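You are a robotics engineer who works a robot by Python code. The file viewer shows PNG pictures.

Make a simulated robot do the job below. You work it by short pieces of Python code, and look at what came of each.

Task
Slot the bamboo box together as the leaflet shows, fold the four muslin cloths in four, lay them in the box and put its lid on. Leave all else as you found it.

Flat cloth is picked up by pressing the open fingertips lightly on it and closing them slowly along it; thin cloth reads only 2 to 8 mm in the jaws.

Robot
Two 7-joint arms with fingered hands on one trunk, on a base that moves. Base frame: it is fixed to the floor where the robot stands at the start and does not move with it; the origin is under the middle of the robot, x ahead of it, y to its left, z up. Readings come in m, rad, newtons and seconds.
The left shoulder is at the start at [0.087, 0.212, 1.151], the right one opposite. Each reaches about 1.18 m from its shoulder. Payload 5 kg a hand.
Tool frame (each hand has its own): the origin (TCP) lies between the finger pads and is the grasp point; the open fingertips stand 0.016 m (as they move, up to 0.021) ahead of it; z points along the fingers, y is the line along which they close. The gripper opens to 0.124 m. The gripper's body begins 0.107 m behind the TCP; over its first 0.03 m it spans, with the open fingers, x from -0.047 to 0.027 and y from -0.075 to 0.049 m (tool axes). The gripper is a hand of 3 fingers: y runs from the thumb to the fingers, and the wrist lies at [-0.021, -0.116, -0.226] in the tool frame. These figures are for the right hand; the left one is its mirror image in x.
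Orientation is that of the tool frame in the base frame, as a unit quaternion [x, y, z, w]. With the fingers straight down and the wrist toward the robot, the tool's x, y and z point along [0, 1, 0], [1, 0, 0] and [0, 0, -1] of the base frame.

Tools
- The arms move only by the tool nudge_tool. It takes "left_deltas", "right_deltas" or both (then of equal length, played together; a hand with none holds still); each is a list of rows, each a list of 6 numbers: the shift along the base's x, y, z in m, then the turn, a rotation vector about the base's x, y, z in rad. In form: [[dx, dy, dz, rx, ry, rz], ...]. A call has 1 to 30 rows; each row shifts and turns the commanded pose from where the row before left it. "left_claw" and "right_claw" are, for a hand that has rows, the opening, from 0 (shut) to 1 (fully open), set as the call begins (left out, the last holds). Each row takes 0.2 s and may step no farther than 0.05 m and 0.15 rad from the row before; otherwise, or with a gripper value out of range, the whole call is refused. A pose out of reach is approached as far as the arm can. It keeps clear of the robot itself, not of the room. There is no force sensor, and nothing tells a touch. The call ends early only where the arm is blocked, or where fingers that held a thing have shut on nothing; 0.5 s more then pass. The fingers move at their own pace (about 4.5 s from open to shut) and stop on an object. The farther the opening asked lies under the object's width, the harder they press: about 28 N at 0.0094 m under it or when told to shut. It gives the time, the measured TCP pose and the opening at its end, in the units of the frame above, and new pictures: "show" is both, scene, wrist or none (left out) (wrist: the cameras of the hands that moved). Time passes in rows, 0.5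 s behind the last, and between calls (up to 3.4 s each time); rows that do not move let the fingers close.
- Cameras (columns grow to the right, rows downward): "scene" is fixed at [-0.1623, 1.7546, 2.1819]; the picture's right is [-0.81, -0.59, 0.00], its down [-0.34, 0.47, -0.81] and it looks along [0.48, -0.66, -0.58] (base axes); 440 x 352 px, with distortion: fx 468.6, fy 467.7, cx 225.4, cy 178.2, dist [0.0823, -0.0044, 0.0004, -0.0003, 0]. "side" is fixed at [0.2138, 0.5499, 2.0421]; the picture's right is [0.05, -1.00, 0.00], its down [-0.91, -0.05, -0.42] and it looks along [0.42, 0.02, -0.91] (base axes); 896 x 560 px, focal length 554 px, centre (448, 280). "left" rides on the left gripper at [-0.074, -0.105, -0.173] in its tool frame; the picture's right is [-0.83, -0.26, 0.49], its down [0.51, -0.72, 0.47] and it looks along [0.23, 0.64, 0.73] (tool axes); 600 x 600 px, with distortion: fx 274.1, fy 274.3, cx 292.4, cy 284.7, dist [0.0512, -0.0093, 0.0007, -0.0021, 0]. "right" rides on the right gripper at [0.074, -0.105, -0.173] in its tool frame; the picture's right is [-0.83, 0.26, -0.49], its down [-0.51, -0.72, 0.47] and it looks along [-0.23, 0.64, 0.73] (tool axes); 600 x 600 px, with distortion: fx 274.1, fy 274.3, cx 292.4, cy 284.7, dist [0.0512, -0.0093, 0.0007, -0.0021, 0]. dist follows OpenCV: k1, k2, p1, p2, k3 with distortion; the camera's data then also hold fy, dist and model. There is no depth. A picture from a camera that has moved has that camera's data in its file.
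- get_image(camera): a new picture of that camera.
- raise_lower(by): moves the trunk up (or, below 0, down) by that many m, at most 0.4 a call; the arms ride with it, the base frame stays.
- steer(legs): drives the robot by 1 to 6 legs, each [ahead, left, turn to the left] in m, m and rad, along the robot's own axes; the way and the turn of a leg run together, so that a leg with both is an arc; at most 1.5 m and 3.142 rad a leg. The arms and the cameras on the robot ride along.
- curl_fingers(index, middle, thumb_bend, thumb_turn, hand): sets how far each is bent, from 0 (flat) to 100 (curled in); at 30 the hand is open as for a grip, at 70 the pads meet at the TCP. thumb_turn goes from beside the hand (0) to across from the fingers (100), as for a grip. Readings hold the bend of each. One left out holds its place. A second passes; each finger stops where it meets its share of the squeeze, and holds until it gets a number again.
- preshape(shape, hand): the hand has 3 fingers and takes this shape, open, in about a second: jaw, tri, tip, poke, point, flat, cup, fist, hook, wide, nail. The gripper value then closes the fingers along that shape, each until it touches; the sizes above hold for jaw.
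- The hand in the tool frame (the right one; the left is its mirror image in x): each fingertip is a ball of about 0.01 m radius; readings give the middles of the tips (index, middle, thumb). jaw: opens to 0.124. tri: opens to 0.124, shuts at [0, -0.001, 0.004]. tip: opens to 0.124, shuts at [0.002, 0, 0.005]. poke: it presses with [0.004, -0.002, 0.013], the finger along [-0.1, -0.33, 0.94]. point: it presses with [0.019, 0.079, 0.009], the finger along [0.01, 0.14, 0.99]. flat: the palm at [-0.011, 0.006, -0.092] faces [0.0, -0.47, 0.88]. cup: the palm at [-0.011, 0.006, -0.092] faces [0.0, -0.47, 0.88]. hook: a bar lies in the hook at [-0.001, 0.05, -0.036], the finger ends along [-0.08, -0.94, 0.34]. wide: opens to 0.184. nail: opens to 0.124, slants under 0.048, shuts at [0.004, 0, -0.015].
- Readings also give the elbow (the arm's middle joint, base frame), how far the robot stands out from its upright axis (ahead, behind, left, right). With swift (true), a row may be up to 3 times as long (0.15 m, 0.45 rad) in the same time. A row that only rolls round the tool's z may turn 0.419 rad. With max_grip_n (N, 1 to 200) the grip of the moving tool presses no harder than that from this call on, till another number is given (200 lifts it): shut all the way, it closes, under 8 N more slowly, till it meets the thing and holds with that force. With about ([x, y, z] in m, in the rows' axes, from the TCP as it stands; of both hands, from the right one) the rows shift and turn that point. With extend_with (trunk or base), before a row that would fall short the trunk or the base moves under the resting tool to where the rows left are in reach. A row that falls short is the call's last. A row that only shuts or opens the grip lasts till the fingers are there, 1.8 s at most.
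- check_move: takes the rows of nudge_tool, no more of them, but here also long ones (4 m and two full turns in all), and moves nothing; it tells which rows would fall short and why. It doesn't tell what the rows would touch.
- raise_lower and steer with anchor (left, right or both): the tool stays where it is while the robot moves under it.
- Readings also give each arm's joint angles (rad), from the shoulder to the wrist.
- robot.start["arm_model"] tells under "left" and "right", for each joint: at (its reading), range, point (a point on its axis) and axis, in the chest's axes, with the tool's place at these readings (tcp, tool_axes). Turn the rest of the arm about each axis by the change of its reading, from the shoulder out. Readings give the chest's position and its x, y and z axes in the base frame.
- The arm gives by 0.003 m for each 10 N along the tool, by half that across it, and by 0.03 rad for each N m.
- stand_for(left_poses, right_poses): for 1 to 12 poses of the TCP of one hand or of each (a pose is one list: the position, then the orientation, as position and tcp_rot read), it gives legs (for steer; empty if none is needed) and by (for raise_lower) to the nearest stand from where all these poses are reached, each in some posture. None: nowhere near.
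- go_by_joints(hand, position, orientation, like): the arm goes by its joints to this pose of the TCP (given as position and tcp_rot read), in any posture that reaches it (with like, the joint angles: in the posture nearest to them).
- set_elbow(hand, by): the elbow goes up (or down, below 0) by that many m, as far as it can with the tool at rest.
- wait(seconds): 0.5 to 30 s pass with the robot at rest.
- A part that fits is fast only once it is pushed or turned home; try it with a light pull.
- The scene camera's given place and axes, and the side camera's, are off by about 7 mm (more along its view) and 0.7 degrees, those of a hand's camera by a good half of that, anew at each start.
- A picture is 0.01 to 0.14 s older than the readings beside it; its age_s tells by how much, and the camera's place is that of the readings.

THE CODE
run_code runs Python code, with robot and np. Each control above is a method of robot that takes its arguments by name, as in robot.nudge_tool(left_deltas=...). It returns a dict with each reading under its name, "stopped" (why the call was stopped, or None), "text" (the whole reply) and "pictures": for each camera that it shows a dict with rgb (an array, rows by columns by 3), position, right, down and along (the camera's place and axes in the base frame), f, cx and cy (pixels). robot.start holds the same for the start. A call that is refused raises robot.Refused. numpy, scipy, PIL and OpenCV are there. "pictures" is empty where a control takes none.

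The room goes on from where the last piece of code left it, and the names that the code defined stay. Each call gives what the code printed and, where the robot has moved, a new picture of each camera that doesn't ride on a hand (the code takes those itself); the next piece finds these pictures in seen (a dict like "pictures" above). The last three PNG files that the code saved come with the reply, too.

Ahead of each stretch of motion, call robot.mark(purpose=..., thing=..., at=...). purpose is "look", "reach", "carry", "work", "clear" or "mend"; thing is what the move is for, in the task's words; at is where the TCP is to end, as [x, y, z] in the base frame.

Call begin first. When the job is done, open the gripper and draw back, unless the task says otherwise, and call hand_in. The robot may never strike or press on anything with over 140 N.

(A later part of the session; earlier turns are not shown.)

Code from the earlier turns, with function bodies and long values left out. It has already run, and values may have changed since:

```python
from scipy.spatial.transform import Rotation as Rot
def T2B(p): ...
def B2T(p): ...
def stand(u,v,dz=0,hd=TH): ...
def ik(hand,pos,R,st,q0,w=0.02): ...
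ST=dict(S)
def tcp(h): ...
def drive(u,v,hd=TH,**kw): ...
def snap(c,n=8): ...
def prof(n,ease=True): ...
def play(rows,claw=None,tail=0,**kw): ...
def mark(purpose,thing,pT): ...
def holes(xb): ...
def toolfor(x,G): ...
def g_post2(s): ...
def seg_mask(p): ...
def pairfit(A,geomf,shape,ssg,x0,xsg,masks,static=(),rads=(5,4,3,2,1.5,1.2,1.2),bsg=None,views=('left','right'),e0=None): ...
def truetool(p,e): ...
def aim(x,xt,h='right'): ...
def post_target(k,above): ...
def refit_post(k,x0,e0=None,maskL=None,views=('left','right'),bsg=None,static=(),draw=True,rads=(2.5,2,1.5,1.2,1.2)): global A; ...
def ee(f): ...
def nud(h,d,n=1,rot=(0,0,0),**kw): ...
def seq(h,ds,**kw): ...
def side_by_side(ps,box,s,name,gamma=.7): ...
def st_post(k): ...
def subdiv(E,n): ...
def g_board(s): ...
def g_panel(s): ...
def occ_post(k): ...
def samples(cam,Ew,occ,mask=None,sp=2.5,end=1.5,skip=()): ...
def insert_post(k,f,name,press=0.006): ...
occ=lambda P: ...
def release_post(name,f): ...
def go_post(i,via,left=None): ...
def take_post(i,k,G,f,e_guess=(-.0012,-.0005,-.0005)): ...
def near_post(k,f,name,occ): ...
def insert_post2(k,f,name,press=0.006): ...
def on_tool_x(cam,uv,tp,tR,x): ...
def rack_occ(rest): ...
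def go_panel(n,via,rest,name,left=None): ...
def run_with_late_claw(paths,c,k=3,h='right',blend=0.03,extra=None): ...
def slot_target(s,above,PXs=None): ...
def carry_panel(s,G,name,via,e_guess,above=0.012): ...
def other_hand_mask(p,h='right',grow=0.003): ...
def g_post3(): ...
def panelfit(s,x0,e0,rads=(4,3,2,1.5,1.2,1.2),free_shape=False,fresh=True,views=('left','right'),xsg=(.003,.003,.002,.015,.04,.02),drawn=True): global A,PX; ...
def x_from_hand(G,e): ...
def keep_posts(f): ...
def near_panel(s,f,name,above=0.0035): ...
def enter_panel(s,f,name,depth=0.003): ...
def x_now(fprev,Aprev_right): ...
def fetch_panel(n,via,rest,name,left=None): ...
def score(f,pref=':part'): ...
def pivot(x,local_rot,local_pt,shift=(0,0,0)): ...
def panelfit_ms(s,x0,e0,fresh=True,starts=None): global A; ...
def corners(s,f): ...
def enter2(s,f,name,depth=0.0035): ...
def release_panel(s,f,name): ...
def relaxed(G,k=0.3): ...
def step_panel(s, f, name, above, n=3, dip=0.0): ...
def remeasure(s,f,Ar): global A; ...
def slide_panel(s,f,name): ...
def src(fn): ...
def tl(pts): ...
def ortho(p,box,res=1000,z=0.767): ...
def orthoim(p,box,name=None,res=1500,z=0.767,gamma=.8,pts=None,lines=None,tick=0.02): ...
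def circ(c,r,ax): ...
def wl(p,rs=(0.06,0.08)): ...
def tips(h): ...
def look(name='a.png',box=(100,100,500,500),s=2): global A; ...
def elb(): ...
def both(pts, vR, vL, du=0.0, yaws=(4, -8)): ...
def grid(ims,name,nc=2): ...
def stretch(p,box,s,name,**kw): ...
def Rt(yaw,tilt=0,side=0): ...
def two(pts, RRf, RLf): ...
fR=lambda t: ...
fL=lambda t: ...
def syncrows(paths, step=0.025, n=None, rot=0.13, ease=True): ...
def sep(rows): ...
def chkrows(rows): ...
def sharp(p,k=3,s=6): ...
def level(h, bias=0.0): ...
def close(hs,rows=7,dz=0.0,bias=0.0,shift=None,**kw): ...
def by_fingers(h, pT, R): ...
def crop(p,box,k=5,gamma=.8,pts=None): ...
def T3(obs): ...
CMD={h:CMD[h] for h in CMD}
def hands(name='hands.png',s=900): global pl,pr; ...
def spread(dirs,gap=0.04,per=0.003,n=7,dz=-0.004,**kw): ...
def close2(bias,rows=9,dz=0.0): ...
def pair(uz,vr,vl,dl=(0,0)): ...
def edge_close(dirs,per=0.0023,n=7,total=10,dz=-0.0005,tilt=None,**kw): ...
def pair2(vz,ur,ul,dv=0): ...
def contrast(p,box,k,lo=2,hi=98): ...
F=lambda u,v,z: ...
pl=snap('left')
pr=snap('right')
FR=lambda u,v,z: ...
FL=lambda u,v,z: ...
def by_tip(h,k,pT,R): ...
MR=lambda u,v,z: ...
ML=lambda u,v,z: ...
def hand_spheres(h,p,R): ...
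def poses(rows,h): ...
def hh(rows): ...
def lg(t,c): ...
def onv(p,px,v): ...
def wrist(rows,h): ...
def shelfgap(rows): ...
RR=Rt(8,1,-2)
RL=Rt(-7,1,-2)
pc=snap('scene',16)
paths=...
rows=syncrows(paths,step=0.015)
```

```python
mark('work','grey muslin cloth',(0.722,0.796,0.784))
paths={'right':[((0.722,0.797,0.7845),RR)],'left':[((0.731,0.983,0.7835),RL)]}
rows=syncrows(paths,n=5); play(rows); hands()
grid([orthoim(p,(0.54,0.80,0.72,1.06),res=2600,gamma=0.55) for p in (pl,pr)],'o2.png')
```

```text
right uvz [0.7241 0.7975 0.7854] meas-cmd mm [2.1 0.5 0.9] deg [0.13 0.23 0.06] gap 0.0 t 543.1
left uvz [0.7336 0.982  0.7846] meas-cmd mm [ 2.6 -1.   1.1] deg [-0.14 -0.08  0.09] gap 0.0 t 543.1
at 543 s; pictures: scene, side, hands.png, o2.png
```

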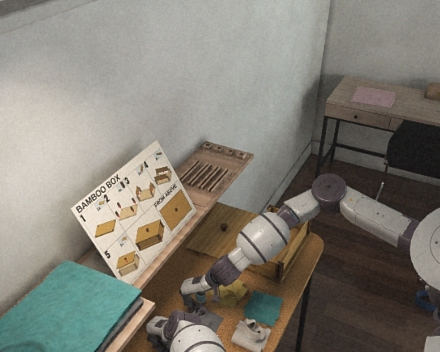

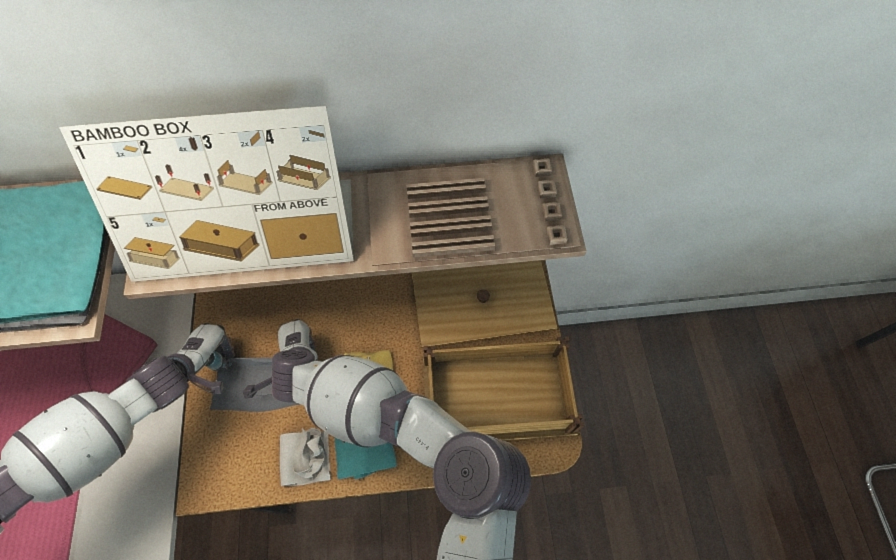

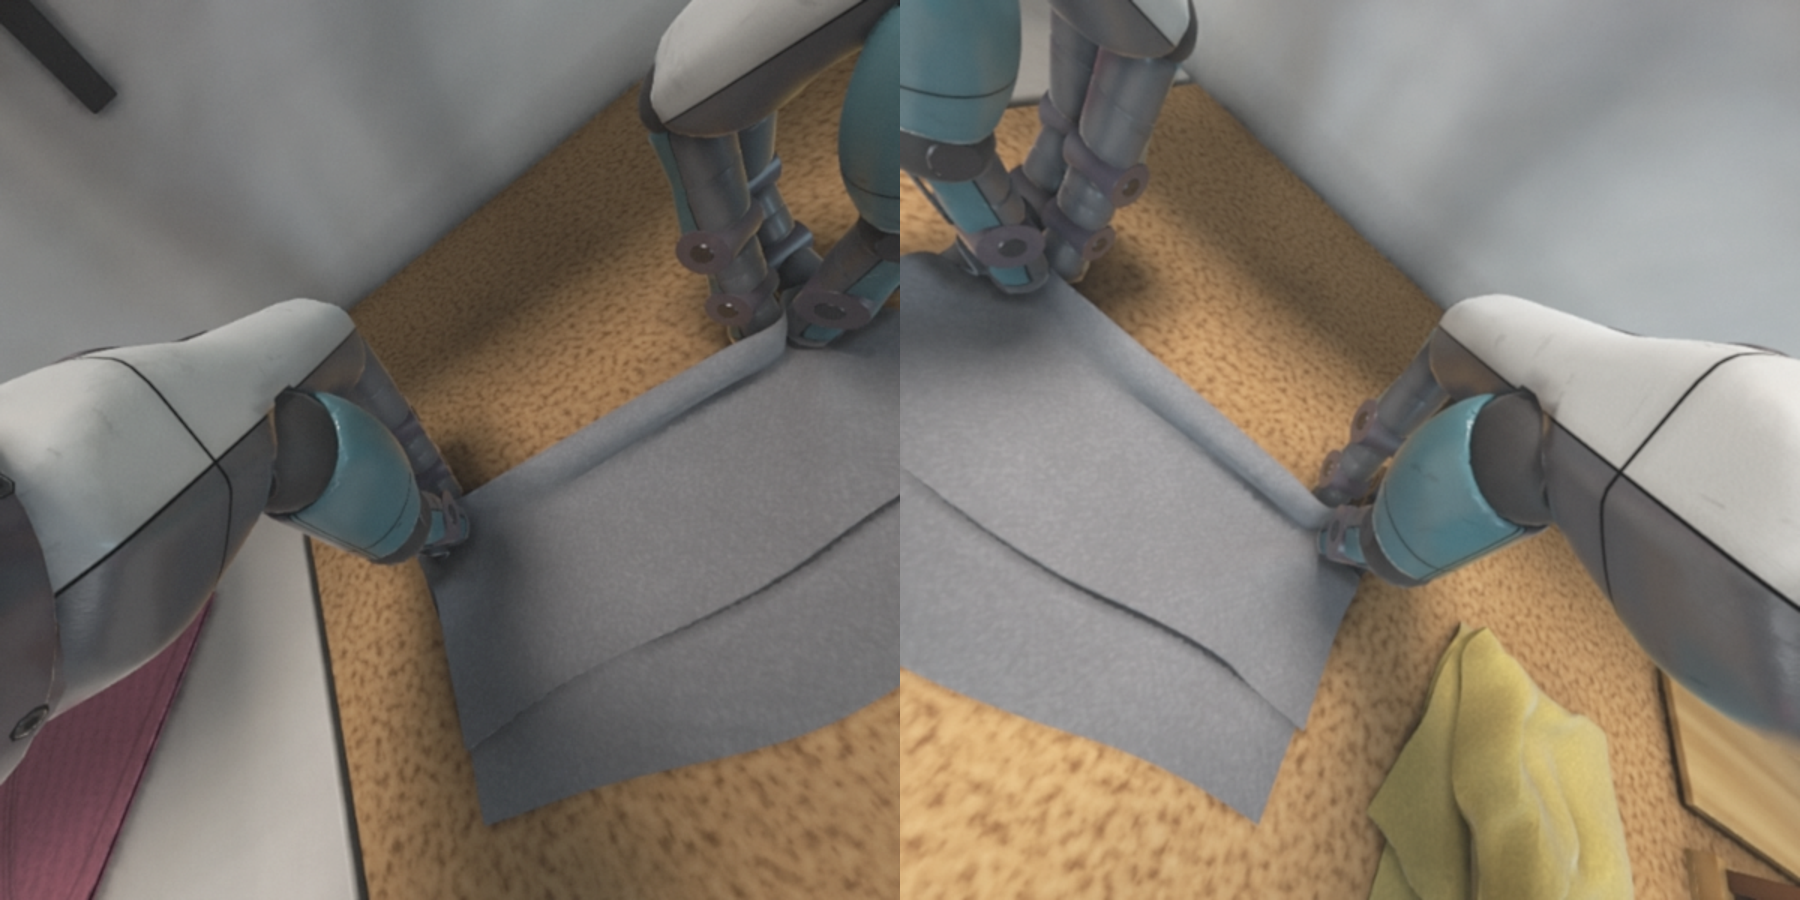

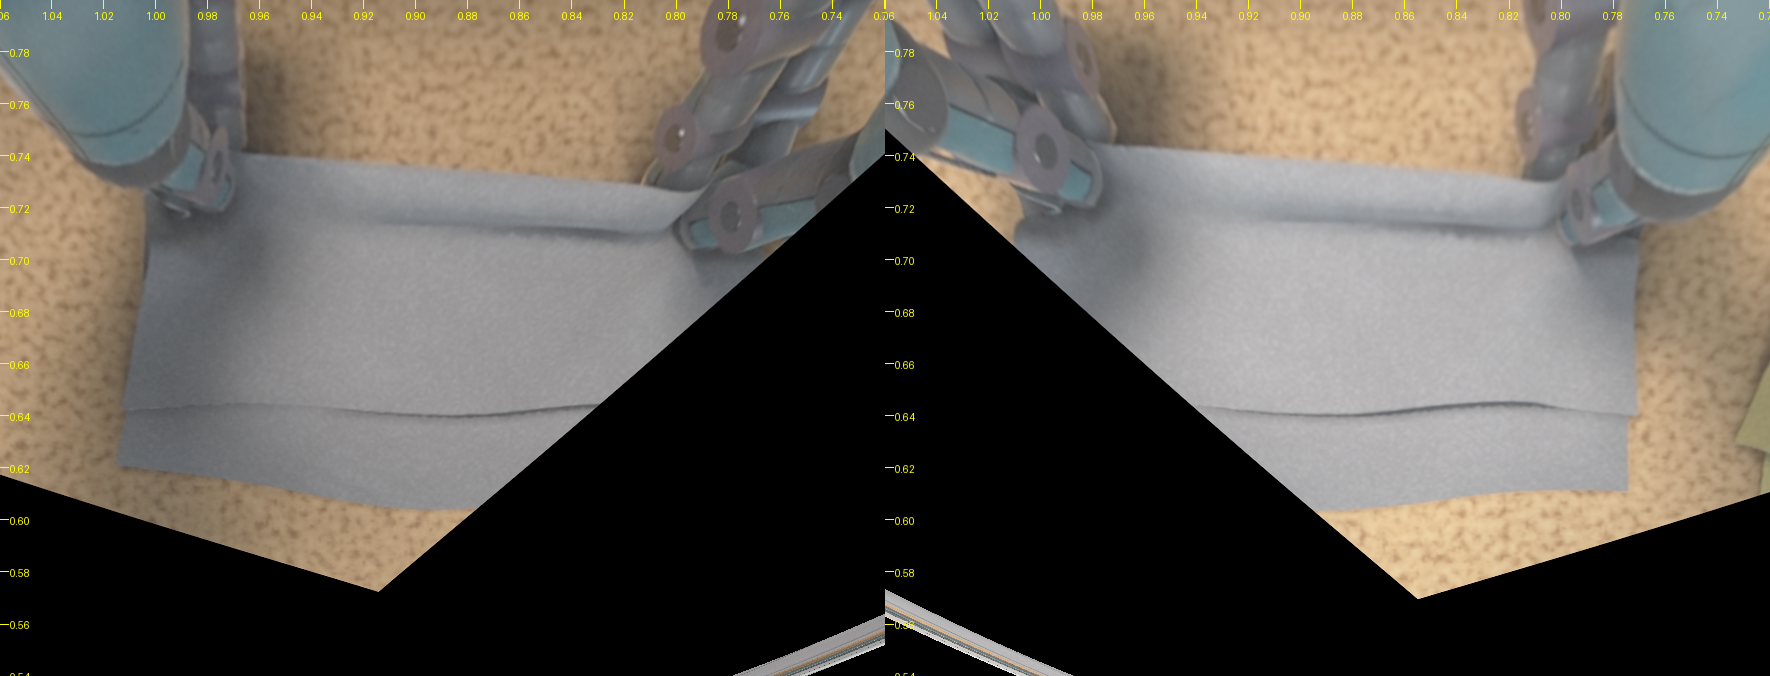

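```python
mark('work','grey muslin cloth',(0.722,0.797,0.780))
out={}
for h,dz in (('right',-0.0042),('left',-0.0048)):
    z=np.zeros((2,6)); z[0,2]=dz; z[0,3:]=-np.radians(2.0)*CMD[h][1][:,0]; out[h]=z
play(out); print(tips('right'),tips('left'))
play({h:np.zeros((6,6)) for h in CMD},claw={'right':0.036/0.124,'left':0.030/0.124}); print(tips('right'),tips('left'))
hands()
grid([orthoim(p,(0.54,0.80,0.72,1.06),res=2600,gamma=0.55) for p in (pl,pr)],'o2.png')
```

```text
right uvz [0.7245 0.7972 0.7836] meas-cmd mm [2.5 0.2 3.3] deg [-0.01 -0.06 -0.13] gap 0.0 t 543.8
left uvz [0.7334 0.9821 0.7809] meas-cmd mm [ 2.4 -0.9  2.2] deg [-0.24  0.07 -0.04] gap 0.0 t 543.8
[[0.7267 0.8082 0.7777]
 [0.7301 0.7809 0.7797]
 [0.7127 0.7943 0.7789]] [[0.7424 0.9769 0.7752]
 [0.7364 0.9977 0.7756]
 [0.7259 0.9829 0.7764]]
left uvz [0.7328 0.9838 0.7807] meas-cmd mm [1.8 0.8 2. ] deg [-0.05  0.21 -0.03] gap 0.0319 t 546.2
right uvz [0.7239 0.7968 0.7824] meas-cmd mm [ 1.9 -0.2  2.1] deg [ 0.07  0.18 -0.04] gap 0.0358 t 546.2
[[0.7508 0.8084 0.7784]
 [0.7544 0.785  0.7785]
 [0.694  0.792  0.7766]] [[0.7567 0.9716 0.7773]
 [0.7597 0.9965 0.776 ]
 [0.7071 0.9863 0.7769]]
at 546 s; pictures: scene, side, hands.png, o2.png
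```

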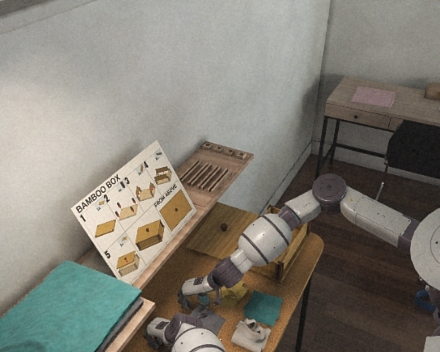

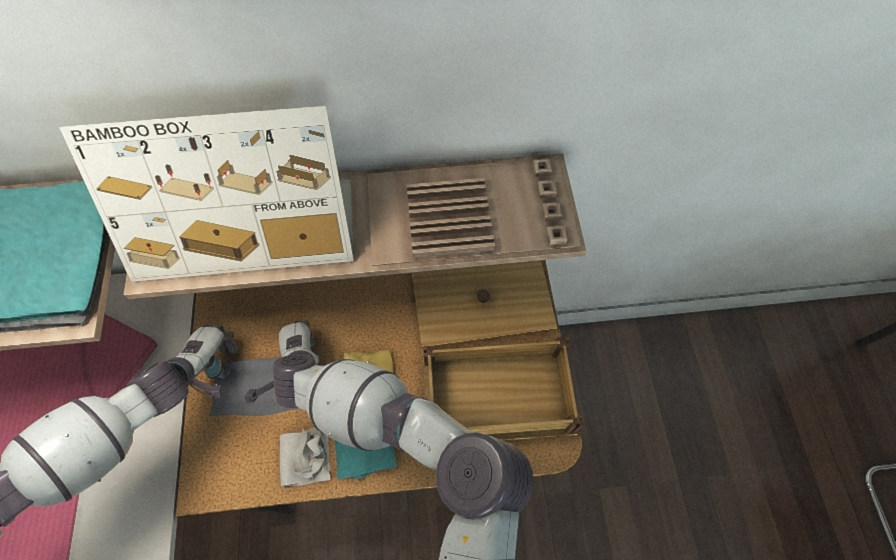

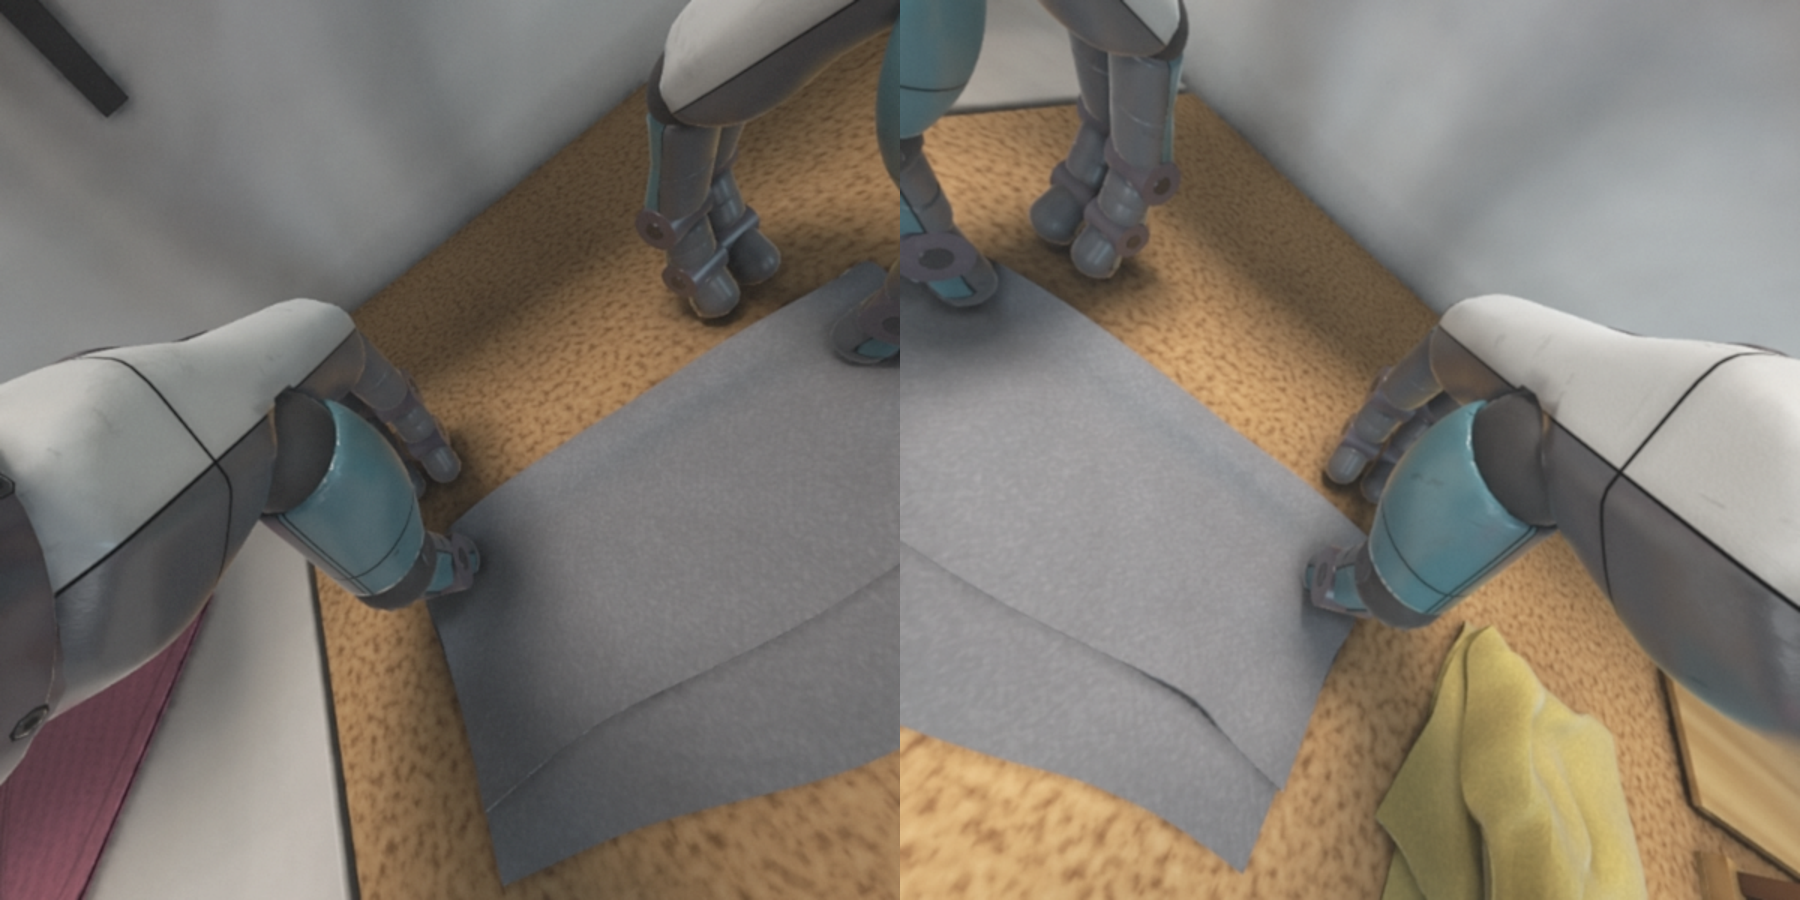

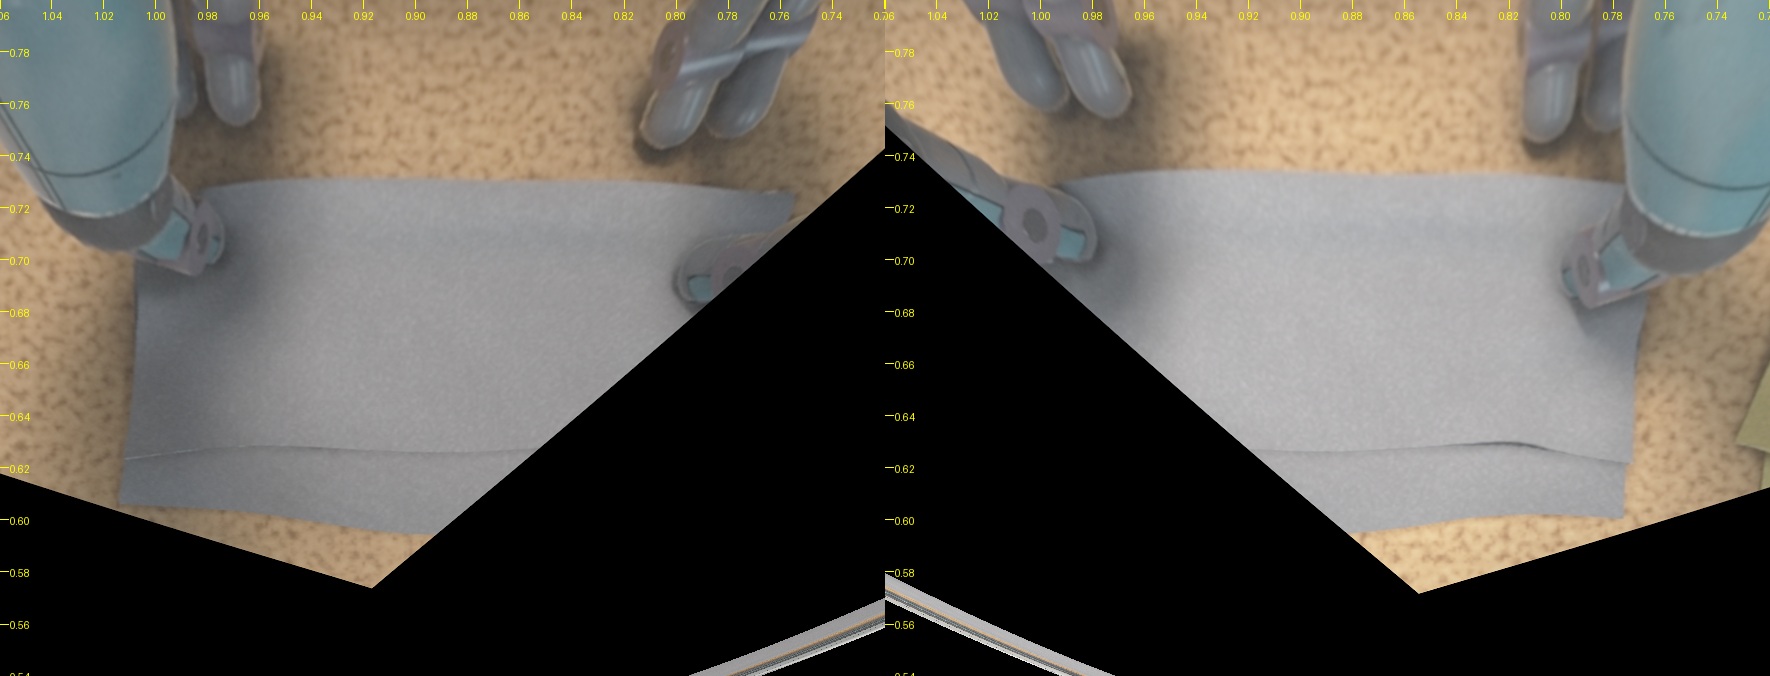

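```python
mark('work','grey muslin cloth',(0.69,0.797,0.780))
out={}
for h in CMD:
    z=np.zeros((7,6)); z[:,:3]=np.outer(np.diff(prof(7,True)),T2B((-0.031,0,0))); z[0,3:]=-np.radians(1.0)*CMD[h][1][:,0]; out[h]=z
play(out); print(tips('right'),tips('left'))
hands(); ps=snap('side')
grid([orthoim(p,(0.52,0.78,0.72,1.06),res=2600,gamma=0.55) for p in (pl,pr)],'o2.png')
```

```text
left uvz [0.7023 0.9824 0.7814] meas-cmd mm [ 2.3 -0.6  2.7] deg [ 0.07  0.06 -0.04] gap 0.0306 t 548.1
right uvz [0.6929 0.7973 0.7824] meas-cmd mm [1.9 0.3 2.1] deg [ 0.01  0.12 -0.15] gap 0.0382 t 548.1
[[0.7198 0.8088 0.7789]
 [0.7234 0.7854 0.7791]
 [0.6633 0.7927 0.7773]] [[0.7263 0.9702 0.7784]
 [0.7293 0.9951 0.7773]
 [0.6763 0.9853 0.7758]]
at 548 s; pictures: scene, side, hands.png, o2.png
```

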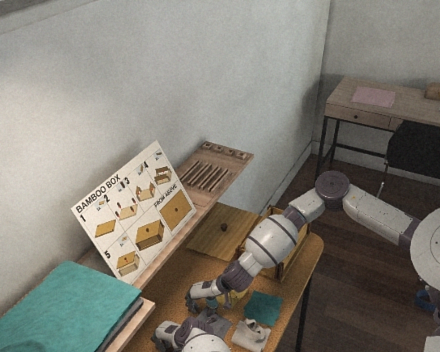

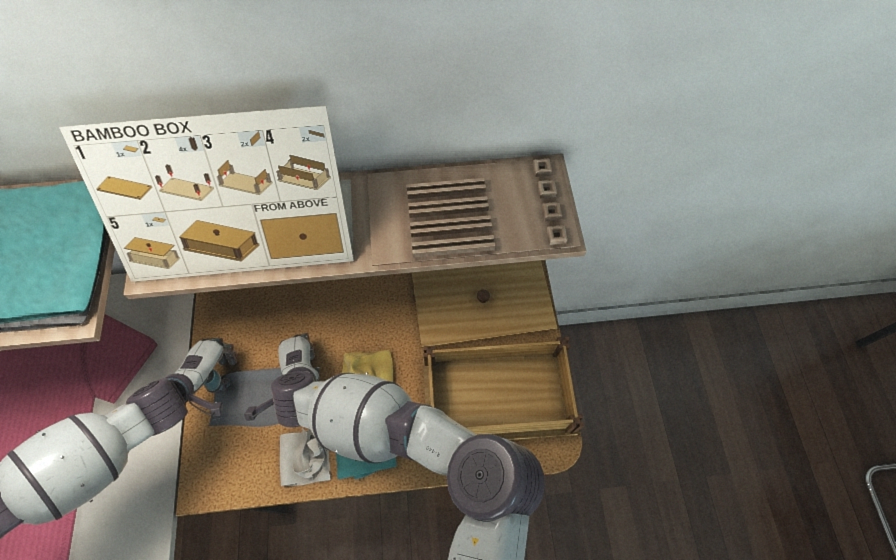

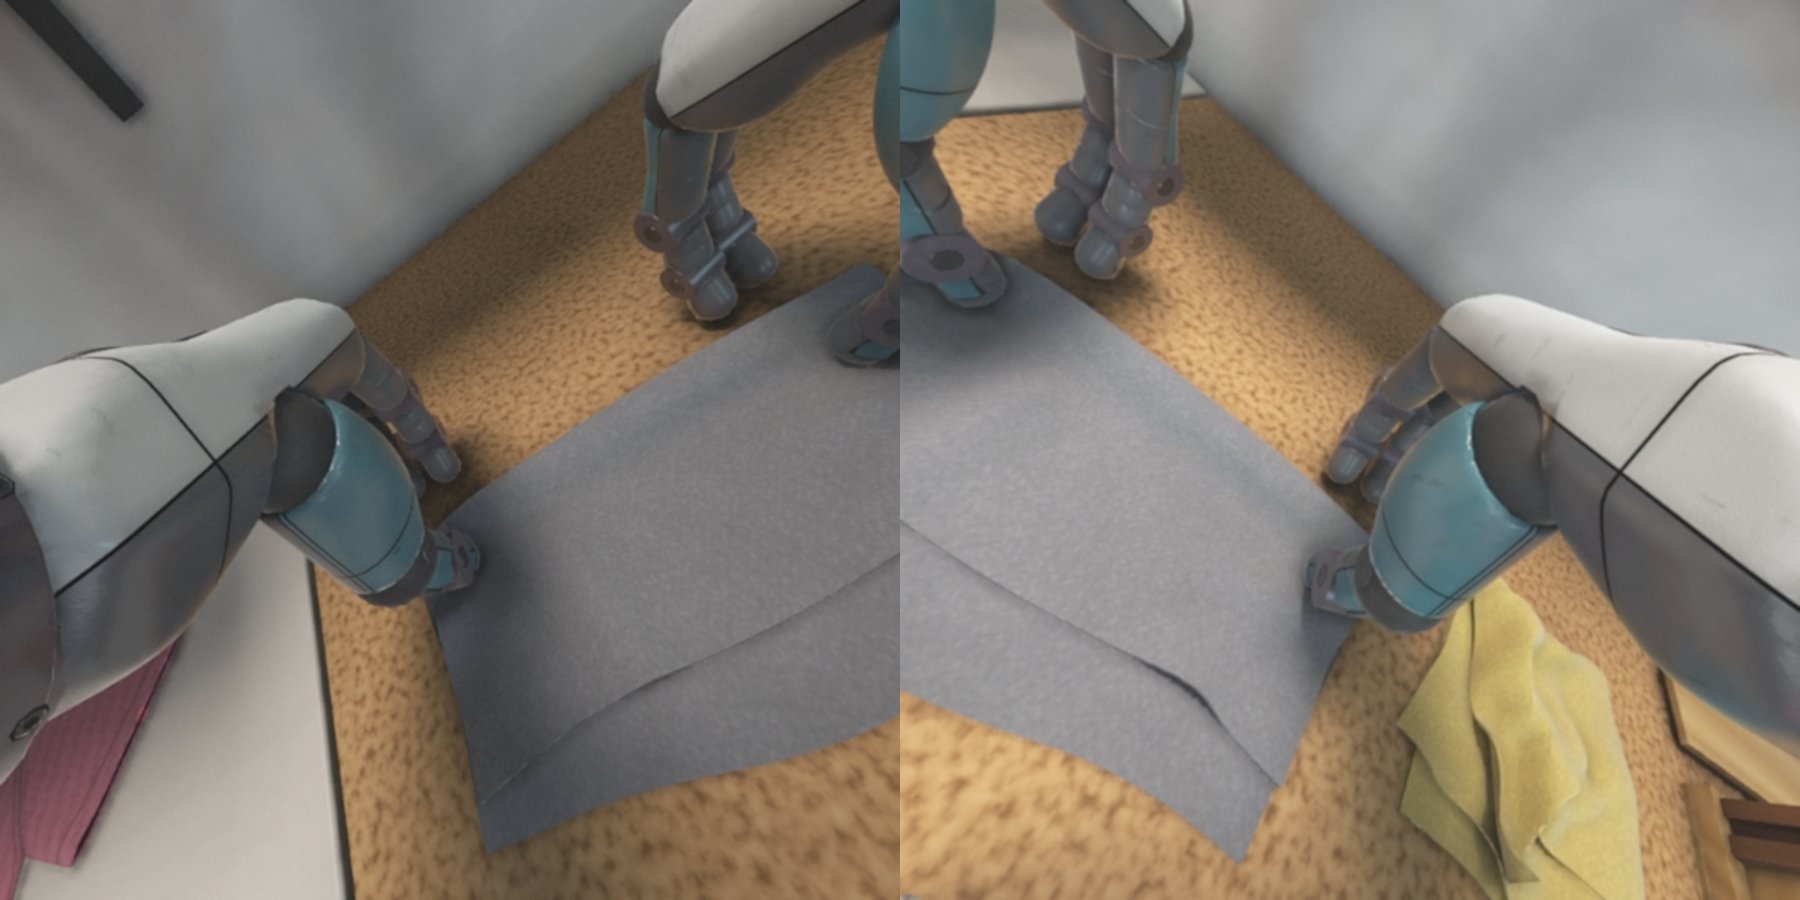

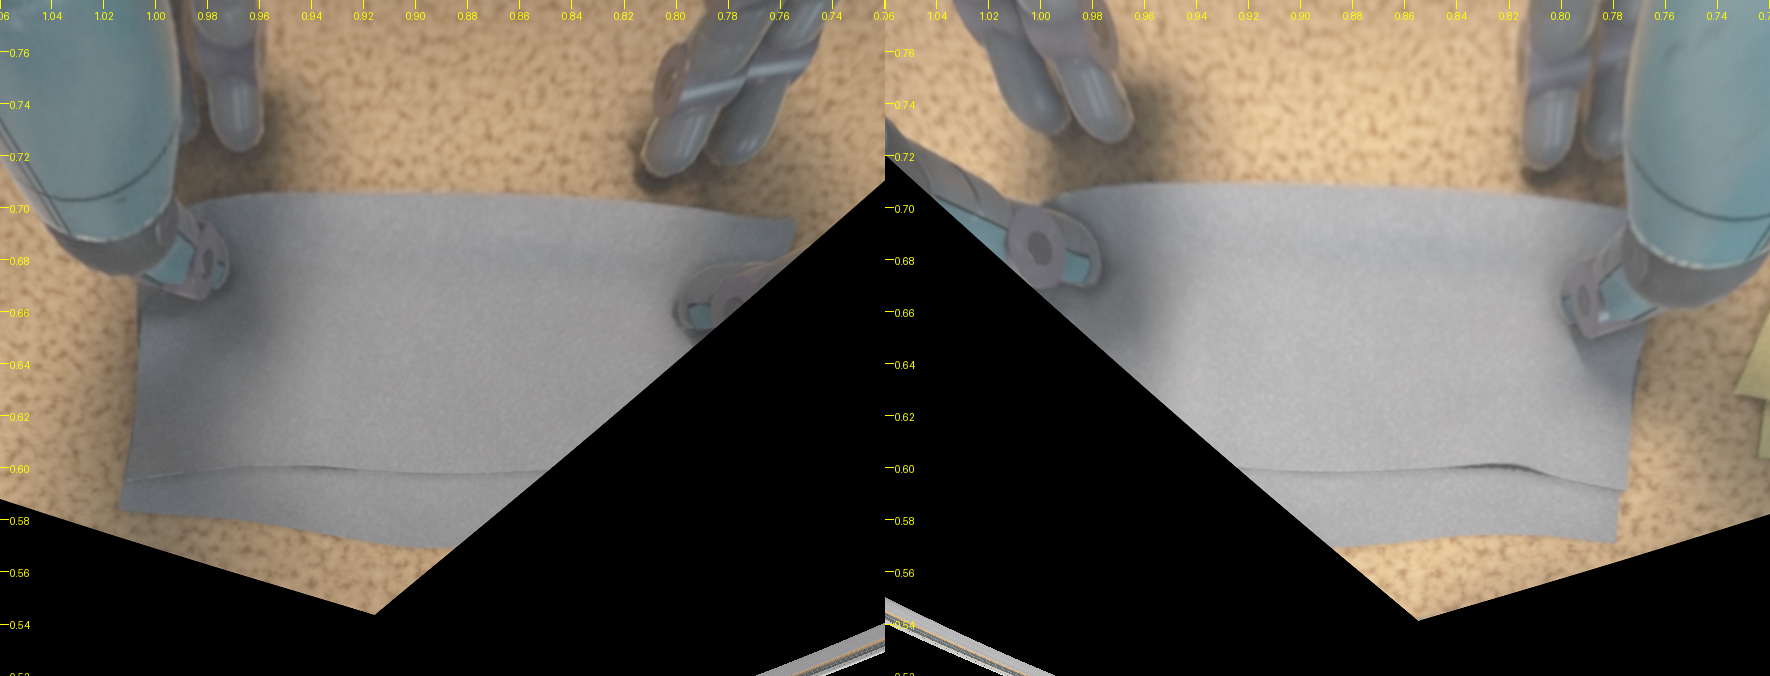

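```python
def pose(pT,R): return [float(x) for x in T2B(pT)]+[float(x) for x in Rot.from_matrix(R).as_quat()]
RR=Rt(90,0,-2); RL=Rt(-90,0,-2)
Rp=[(0.591,0.893,0.778),(0.54,0.50,0.98),(0.54,0.23,0.90),(0.54,0.34,0.79),(0.45,0.83,0.778),(0.45,0.62,0.778),(0.54,0.44,0.79)]
Lp=[(0.684,0.883,0.778),(0.63,0.50,0.98),(0.63,0.23,0.90),(0.63,0.34,0.79),(0.535,0.83,0.778),(0.54,0.62,0.778),(0.63,0.44,0.79)]
r=robot.stand_for(left_poses=[pose(p,RL) for p in Lp],right_poses=[pose(p,RR) for p in Rp]); print(r['text'])
print(ST['robot x, y, heading'],B2T(list(ST['robot x, y, heading'][:2])+[0]))
print([k for k in ST.keys()])
```

```text
legs: [[0.225, -0.15, 0.0]]
by: 0.1
[-0.2996, 0.742, 0.154] [-0.1771  0.7804  0.    ]
['stopped', 'text', 't', 'left_position', 'left_tcp_rot', 'left_finger_gap', 'left_shape', 'left_bend', 'left_fingertips', 'left_joint angles', 'left_elbow', 'right_position', 'right_tcp_rot', 'right_finger_gap', 'right_shape', 'right_bend', 'right_fingertips', 'right_joint angles', 'right_elbow', 'trunk travel left (down, up)', 'robot x, y, heading', 'stands out', 'chest position', 'chest axes', 'pictures', 'arm_model', "left joints allow a turn about the tool's z of", "right joints allow a turn about the tool's z of", 'stopped in row 11 (left hand)']
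at 548 s; pictures: scene, side
```

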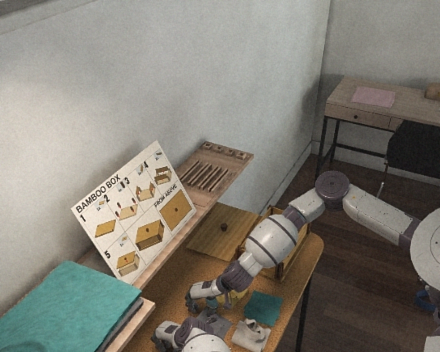

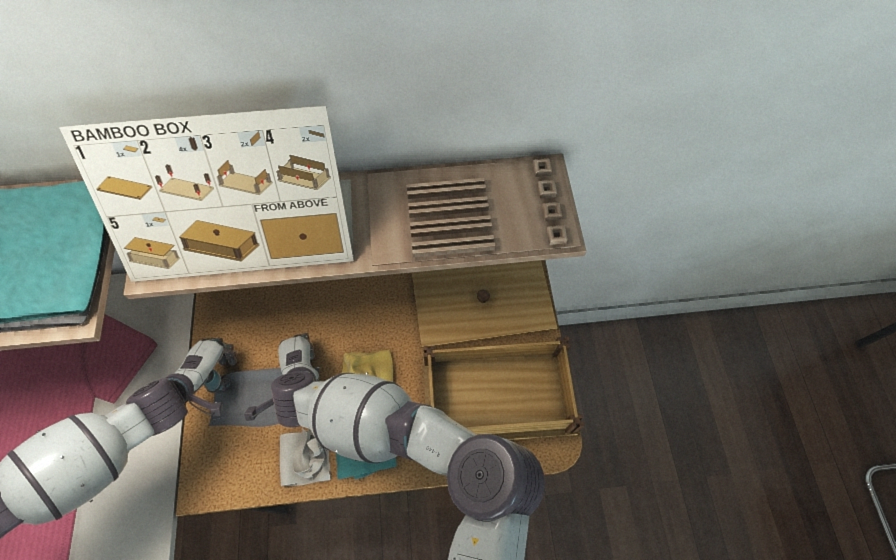

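```python
print(ST['stands out'],B2T(ST['chest position']),np.round(ST['chest axes'],3), B2T(stand(-0.177,0.78)['chest position']))
for su,sv in [(-0.177,0.78),(-0.177,0.55),(-0.12,0.55),(-0.07,0.55),(-0.12,0.50),(-0.07,0.60),(-0.02,0.55)]:
    st=stand(su,sv); out=[]
    for h,P,R in (('right',Rp,RR),('left',Lp,RL)):
        q0=np.array(lg(476.9,h)['q']); o=[]
        for p in P:
            q,ep,er,m=ik(h,T2B(p),R,st,q0); o.append('%d/%.2f'%(round(ep*1e3+er*100),m))
        out.append(' '.join(o))
    print((su,sv),' | '.join(out))
```

```text
[0.95, 0.29, 0.62, 0.44] [-0.107   0.778   1.1636] [[ 0.831  0.129 -0.541]
 [-0.153  0.988  0.   ]
 [ 0.535  0.083  0.841]] [-0.1065  0.7799  1.1622]
(-0.177, 0.78) 0/0.78 0/0.60 0/0.43 0/0.65 0/0.60 0/0.56 0/0.74 | 0/0.70 0/0.40 72/0.00 13/0.00 0/0.85 0/0.73 0/0.25
(-0.177, 0.55) 0/0.34 0/0.73 0/0.66 0/0.83 0/0.59 0/0.62 0/0.80 | 0/0.55 0/0.67 0/0.32 0/0.53 0/0.74 0/0.85 0/0.71
(-0.12, 0.55) 0/0.40 0/0.60 0/0.70 0/0.66 0/0.61 0/0.47 0/0.63 | 0/0.61 0/0.71 0/0.40 0/0.61 0/0.75 0/0.69 0/0.79
(-0.07, 0.55) 0/0.44 0/0.47 0/0.58 0/0.53 0/0.61 0/0.35 0/0.50 | 0/0.66 0/0.74 0/0.45 0/0.66 0/0.62 0/0.55 0/0.84
(-0.12, 0.5) 0/0.29 0/0.62 0/0.66 0/0.64 0/0.50 0/0.52 0/0.64 | 0/0.57 0/0.69 0/0.50 0/0.70 0/0.76 0/0.69 0/0.86
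(-0.07, 0.6) 0/0.54 0/0.46 0/0.64 0/0.56 0/0.55 0/0.32 0/0.51 | 0/0.70 0/0.75 0/0.35 0/0.56 0/0.58 0/0.56 0/0.75
(-0.02, 0.55) 0/0.46 0/0.34 0/0.45 0/0.40 0/0.53 0/0.24 0/0.37 | 0/0.71 0/0.66 0/0.49 0/0.70 0/0.49 0/0.42 0/0.75
at 548 s; pictures: none, as the robot has not moved
```

```python
pr0=B2T(CMD['right'][0]); pl0=B2T(CMD['left'][0])
RR=Rt(90,0,-2); RL=Rt(-90,0,-2)
paths={'right':[(pr0+[0,0,0.025],CMD['right'][1]),((0.635,0.785,0.835),Rt(45,1,-2)),((0.575,0.81,0.84),Rt(85,0,-2)),((0.563,0.872,0.835),RR)],
       'left':[(pl0+[0,0,0.025],CMD['left'][1]),((0.665,0.955,0.825),Rt(-42,1,-2)),((0.650,0.895,0.833),Rt(-82,0,-2)),((0.655,0.868,0.833),RL)]}
rows=syncrows(paths,step=0.03); print(hh(rows),shelfgap(rows)); chkrows(rows)
```

```text
[0.027 0.038 0.072 0.105 0.093 0.078 0.061 0.045 0.032 0.025 0.026 0.031 0.035 0.036] {'right': [np.float64(0.142), np.float64(0.273)], 'left': [np.float64(0.036), np.float64(0.01)]}
14 rows ok
at 548 s; pictures: scene, side
```

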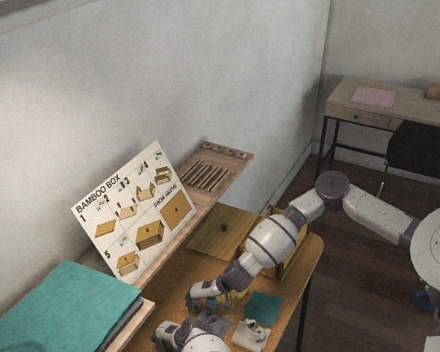

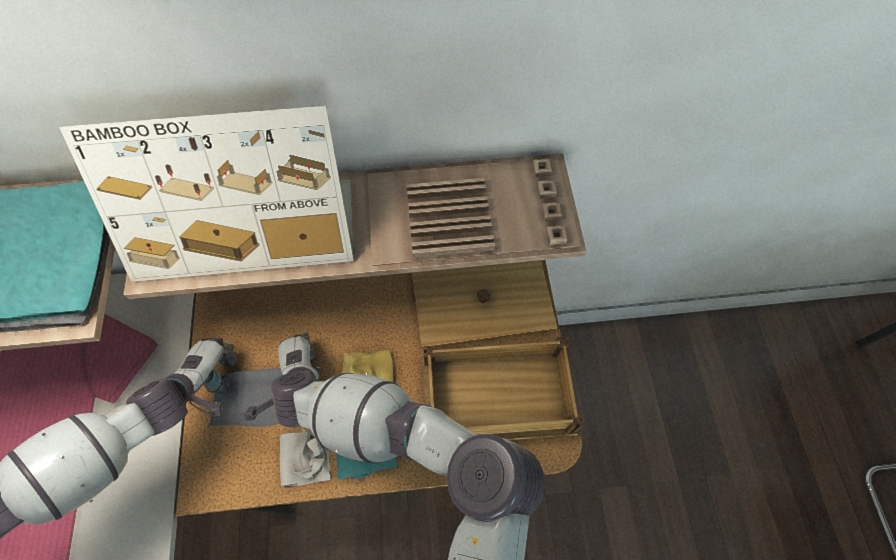

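```python
paths={'right':[(pr0+[0,0,0.025],CMD['right'][1]),((0.62,0.775,0.838),Rt(45,1,-2)),((0.558,0.795,0.843),Rt(85,0,-2)),((0.556,0.865,0.838),RR)],
       'left':[(pl0+[0,0,0.025],CMD['left'][1]),((0.640,0.945,0.82),Rt(-42,1,-2)),((0.635,0.878,0.826),Rt(-82,0,-2)),((0.648,0.860,0.828),RL)]}
rows=syncrows(paths,step=0.03); print(hh(rows),shelfgap(rows)); 
assert chkrows(rows) and hh(rows).min()>0.015
mark('reach','grey muslin cloth',(0.556,0.865,0.838))
play(rows,claw={'left':0.045/0.124,'right':0.045/0.124}); elb()
r=drive(-0.177,0.55,anchor='both'); print(r['stopped'],B2T(list(ST['robot x, y, heading'][:2])+[0]),ST['robot x, y, heading'][2])
CMD={h:tcp(h) for h in ['left','right']}; print({h:B2T(CMD[h][0]) for h in CMD}); elb()
ps=snap('side'); hands()
grid([orthoim(p,(0.52,0.78,0.72,1.06),res=2600,gamma=0.55) for p in (pl,pr)],'o2.png')
```

```text
[0.027 0.039 0.074 0.108 0.094 0.076 0.055 0.038 0.027 0.025 0.031 0.034 0.038 0.037] {'right': [np.float64(0.15), np.float64(0.278)], 'left': [np.float64(0.044), np.float64(0.035)]}
14 rows ok
right uvz [0.558  0.8651 0.8389] meas-cmd mm [2.  0.1 0.9] deg [-0.05 -0.06 -0.14] gap 0.0461 t 551.4
left uvz [0.6502 0.8597 0.8292] meas-cmd mm [ 2.2 -0.3  1.2] deg [-0.18 -0.03  0.33] gap 0.0455 t 551.4
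elbows [0.3252 1.2318 1.1318] [0.3506 0.3807 1.174 ]
leg [ 0.001 -0.23   0.007]
None [-0.1764  0.5506  0.    ] 0.158
{'left': array([0.6508, 0.8611, 0.8285]), 'right': array([0.5584, 0.8656, 0.8394])}
elbows [0.2576 1.0908 1.127 ] [0.3892 0.3584 1.1639]
at 556 s; pictures: scene, side, hands.png, o2.png
```

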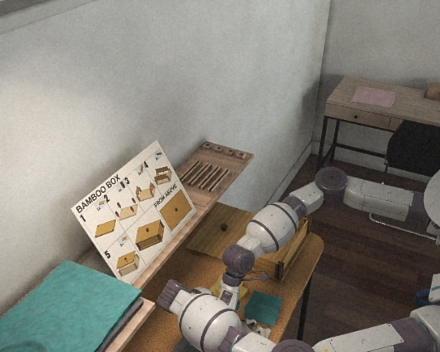

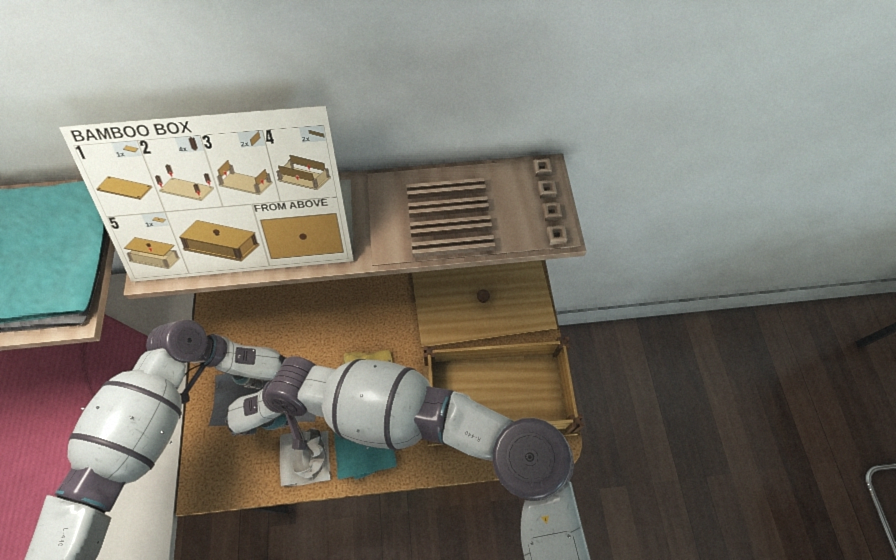

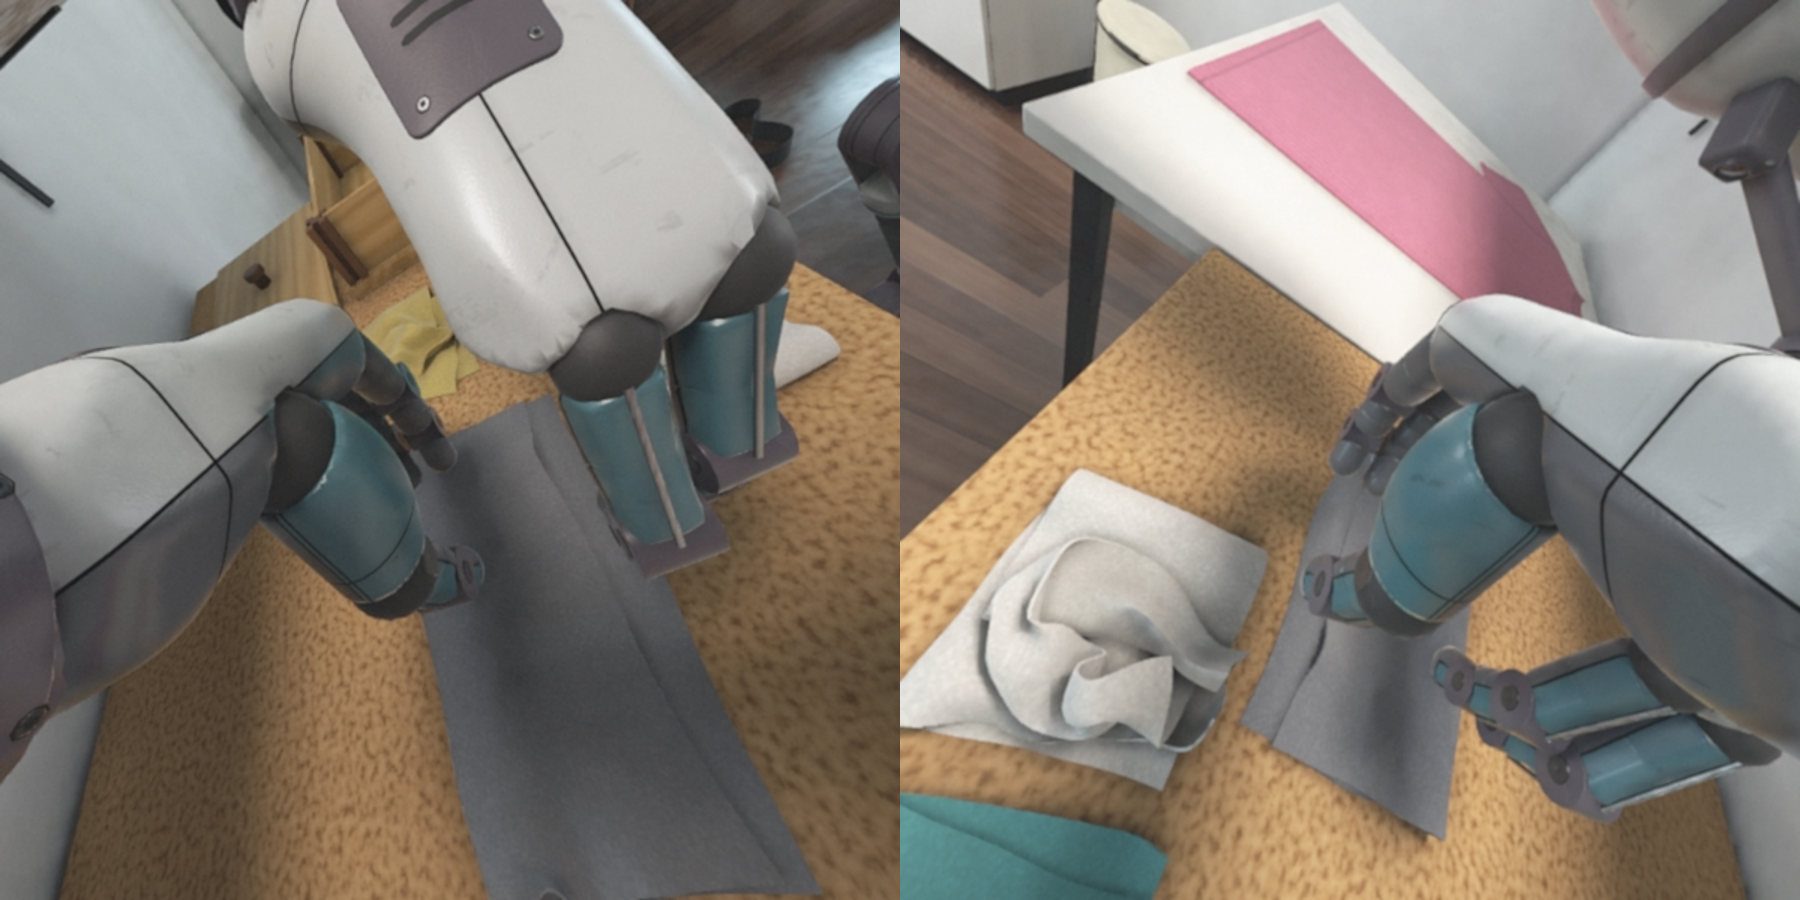

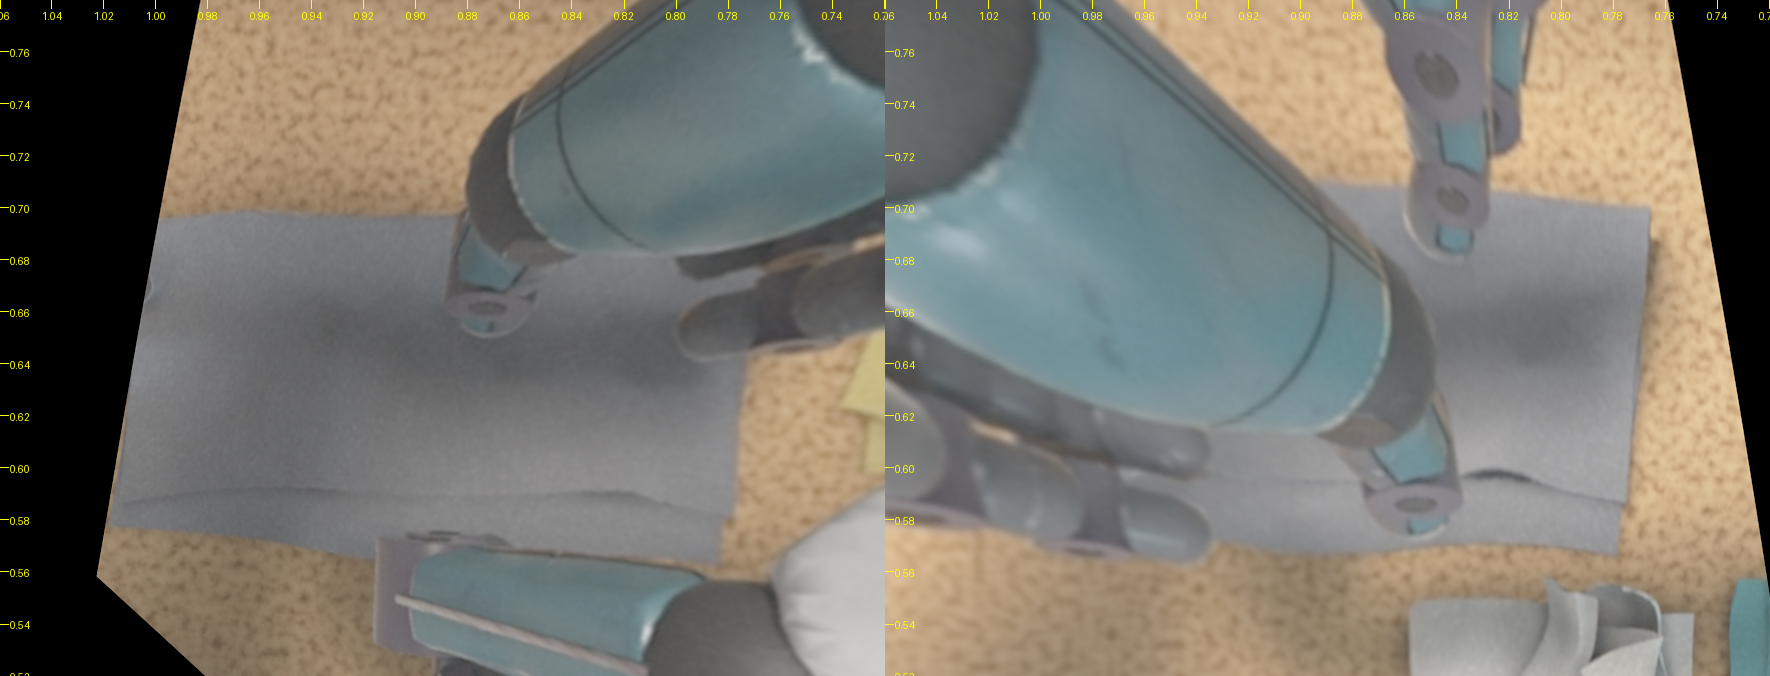

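```python
RR=Rt(90,1.0,-3.5); RL=Rt(-90,1.3,-2)
paths={'right':[((0.580,0.889,0.808),RR),((0.5865,0.895,0.792),RR),((0.5865,0.895,0.7772),RR)],
       'left':[((0.672,0.878,0.803),RL),((0.6785,0.884,0.790),RL),((0.6785,0.884,0.7768),RL)]}
rows=syncrows(paths,step=0.014); print(hh(rows),shelfgap(rows)); chkrows(rows)
mark('reach','grey muslin cloth',(0.5865,0.895,0.7772))
play(rows); print(tips('right'),tips('left')); hands()
grid([orthoim(p,(0.52,0.76,0.76,1.02),res=3400,gamma=0.55) for p in (pl,pr)],'o2.png')
```

```text
[0.038 0.038 0.039 0.04  0.039 0.038 0.038] {'right': [np.float64(0.133), np.float64(0.258)], 'left': [np.float64(0.03), np.float64(0.042)]}
7 rows ok
right uvz [0.5861 0.8954 0.7796] meas-cmd mm [-0.4  0.4  2.4] deg [-0.14 -0.13  0.01] gap 0.0464 t 558.3
left uvz [0.6781 0.8836 0.7783] meas-cmd mm [-0.4 -0.4  1.5] deg [0.33 0.15 0.23] gap 0.0457 t 558.3
[[0.5784 0.9272 0.7753]
 [0.603  0.9269 0.776 ]
 [0.5875 0.8607 0.7762]] [[0.6687 0.8517 0.7742]
 [0.694  0.851  0.7727]
 [0.6772 0.9179 0.7745]]
at 558 s; pictures: scene, side, hands.png, o2.png
```

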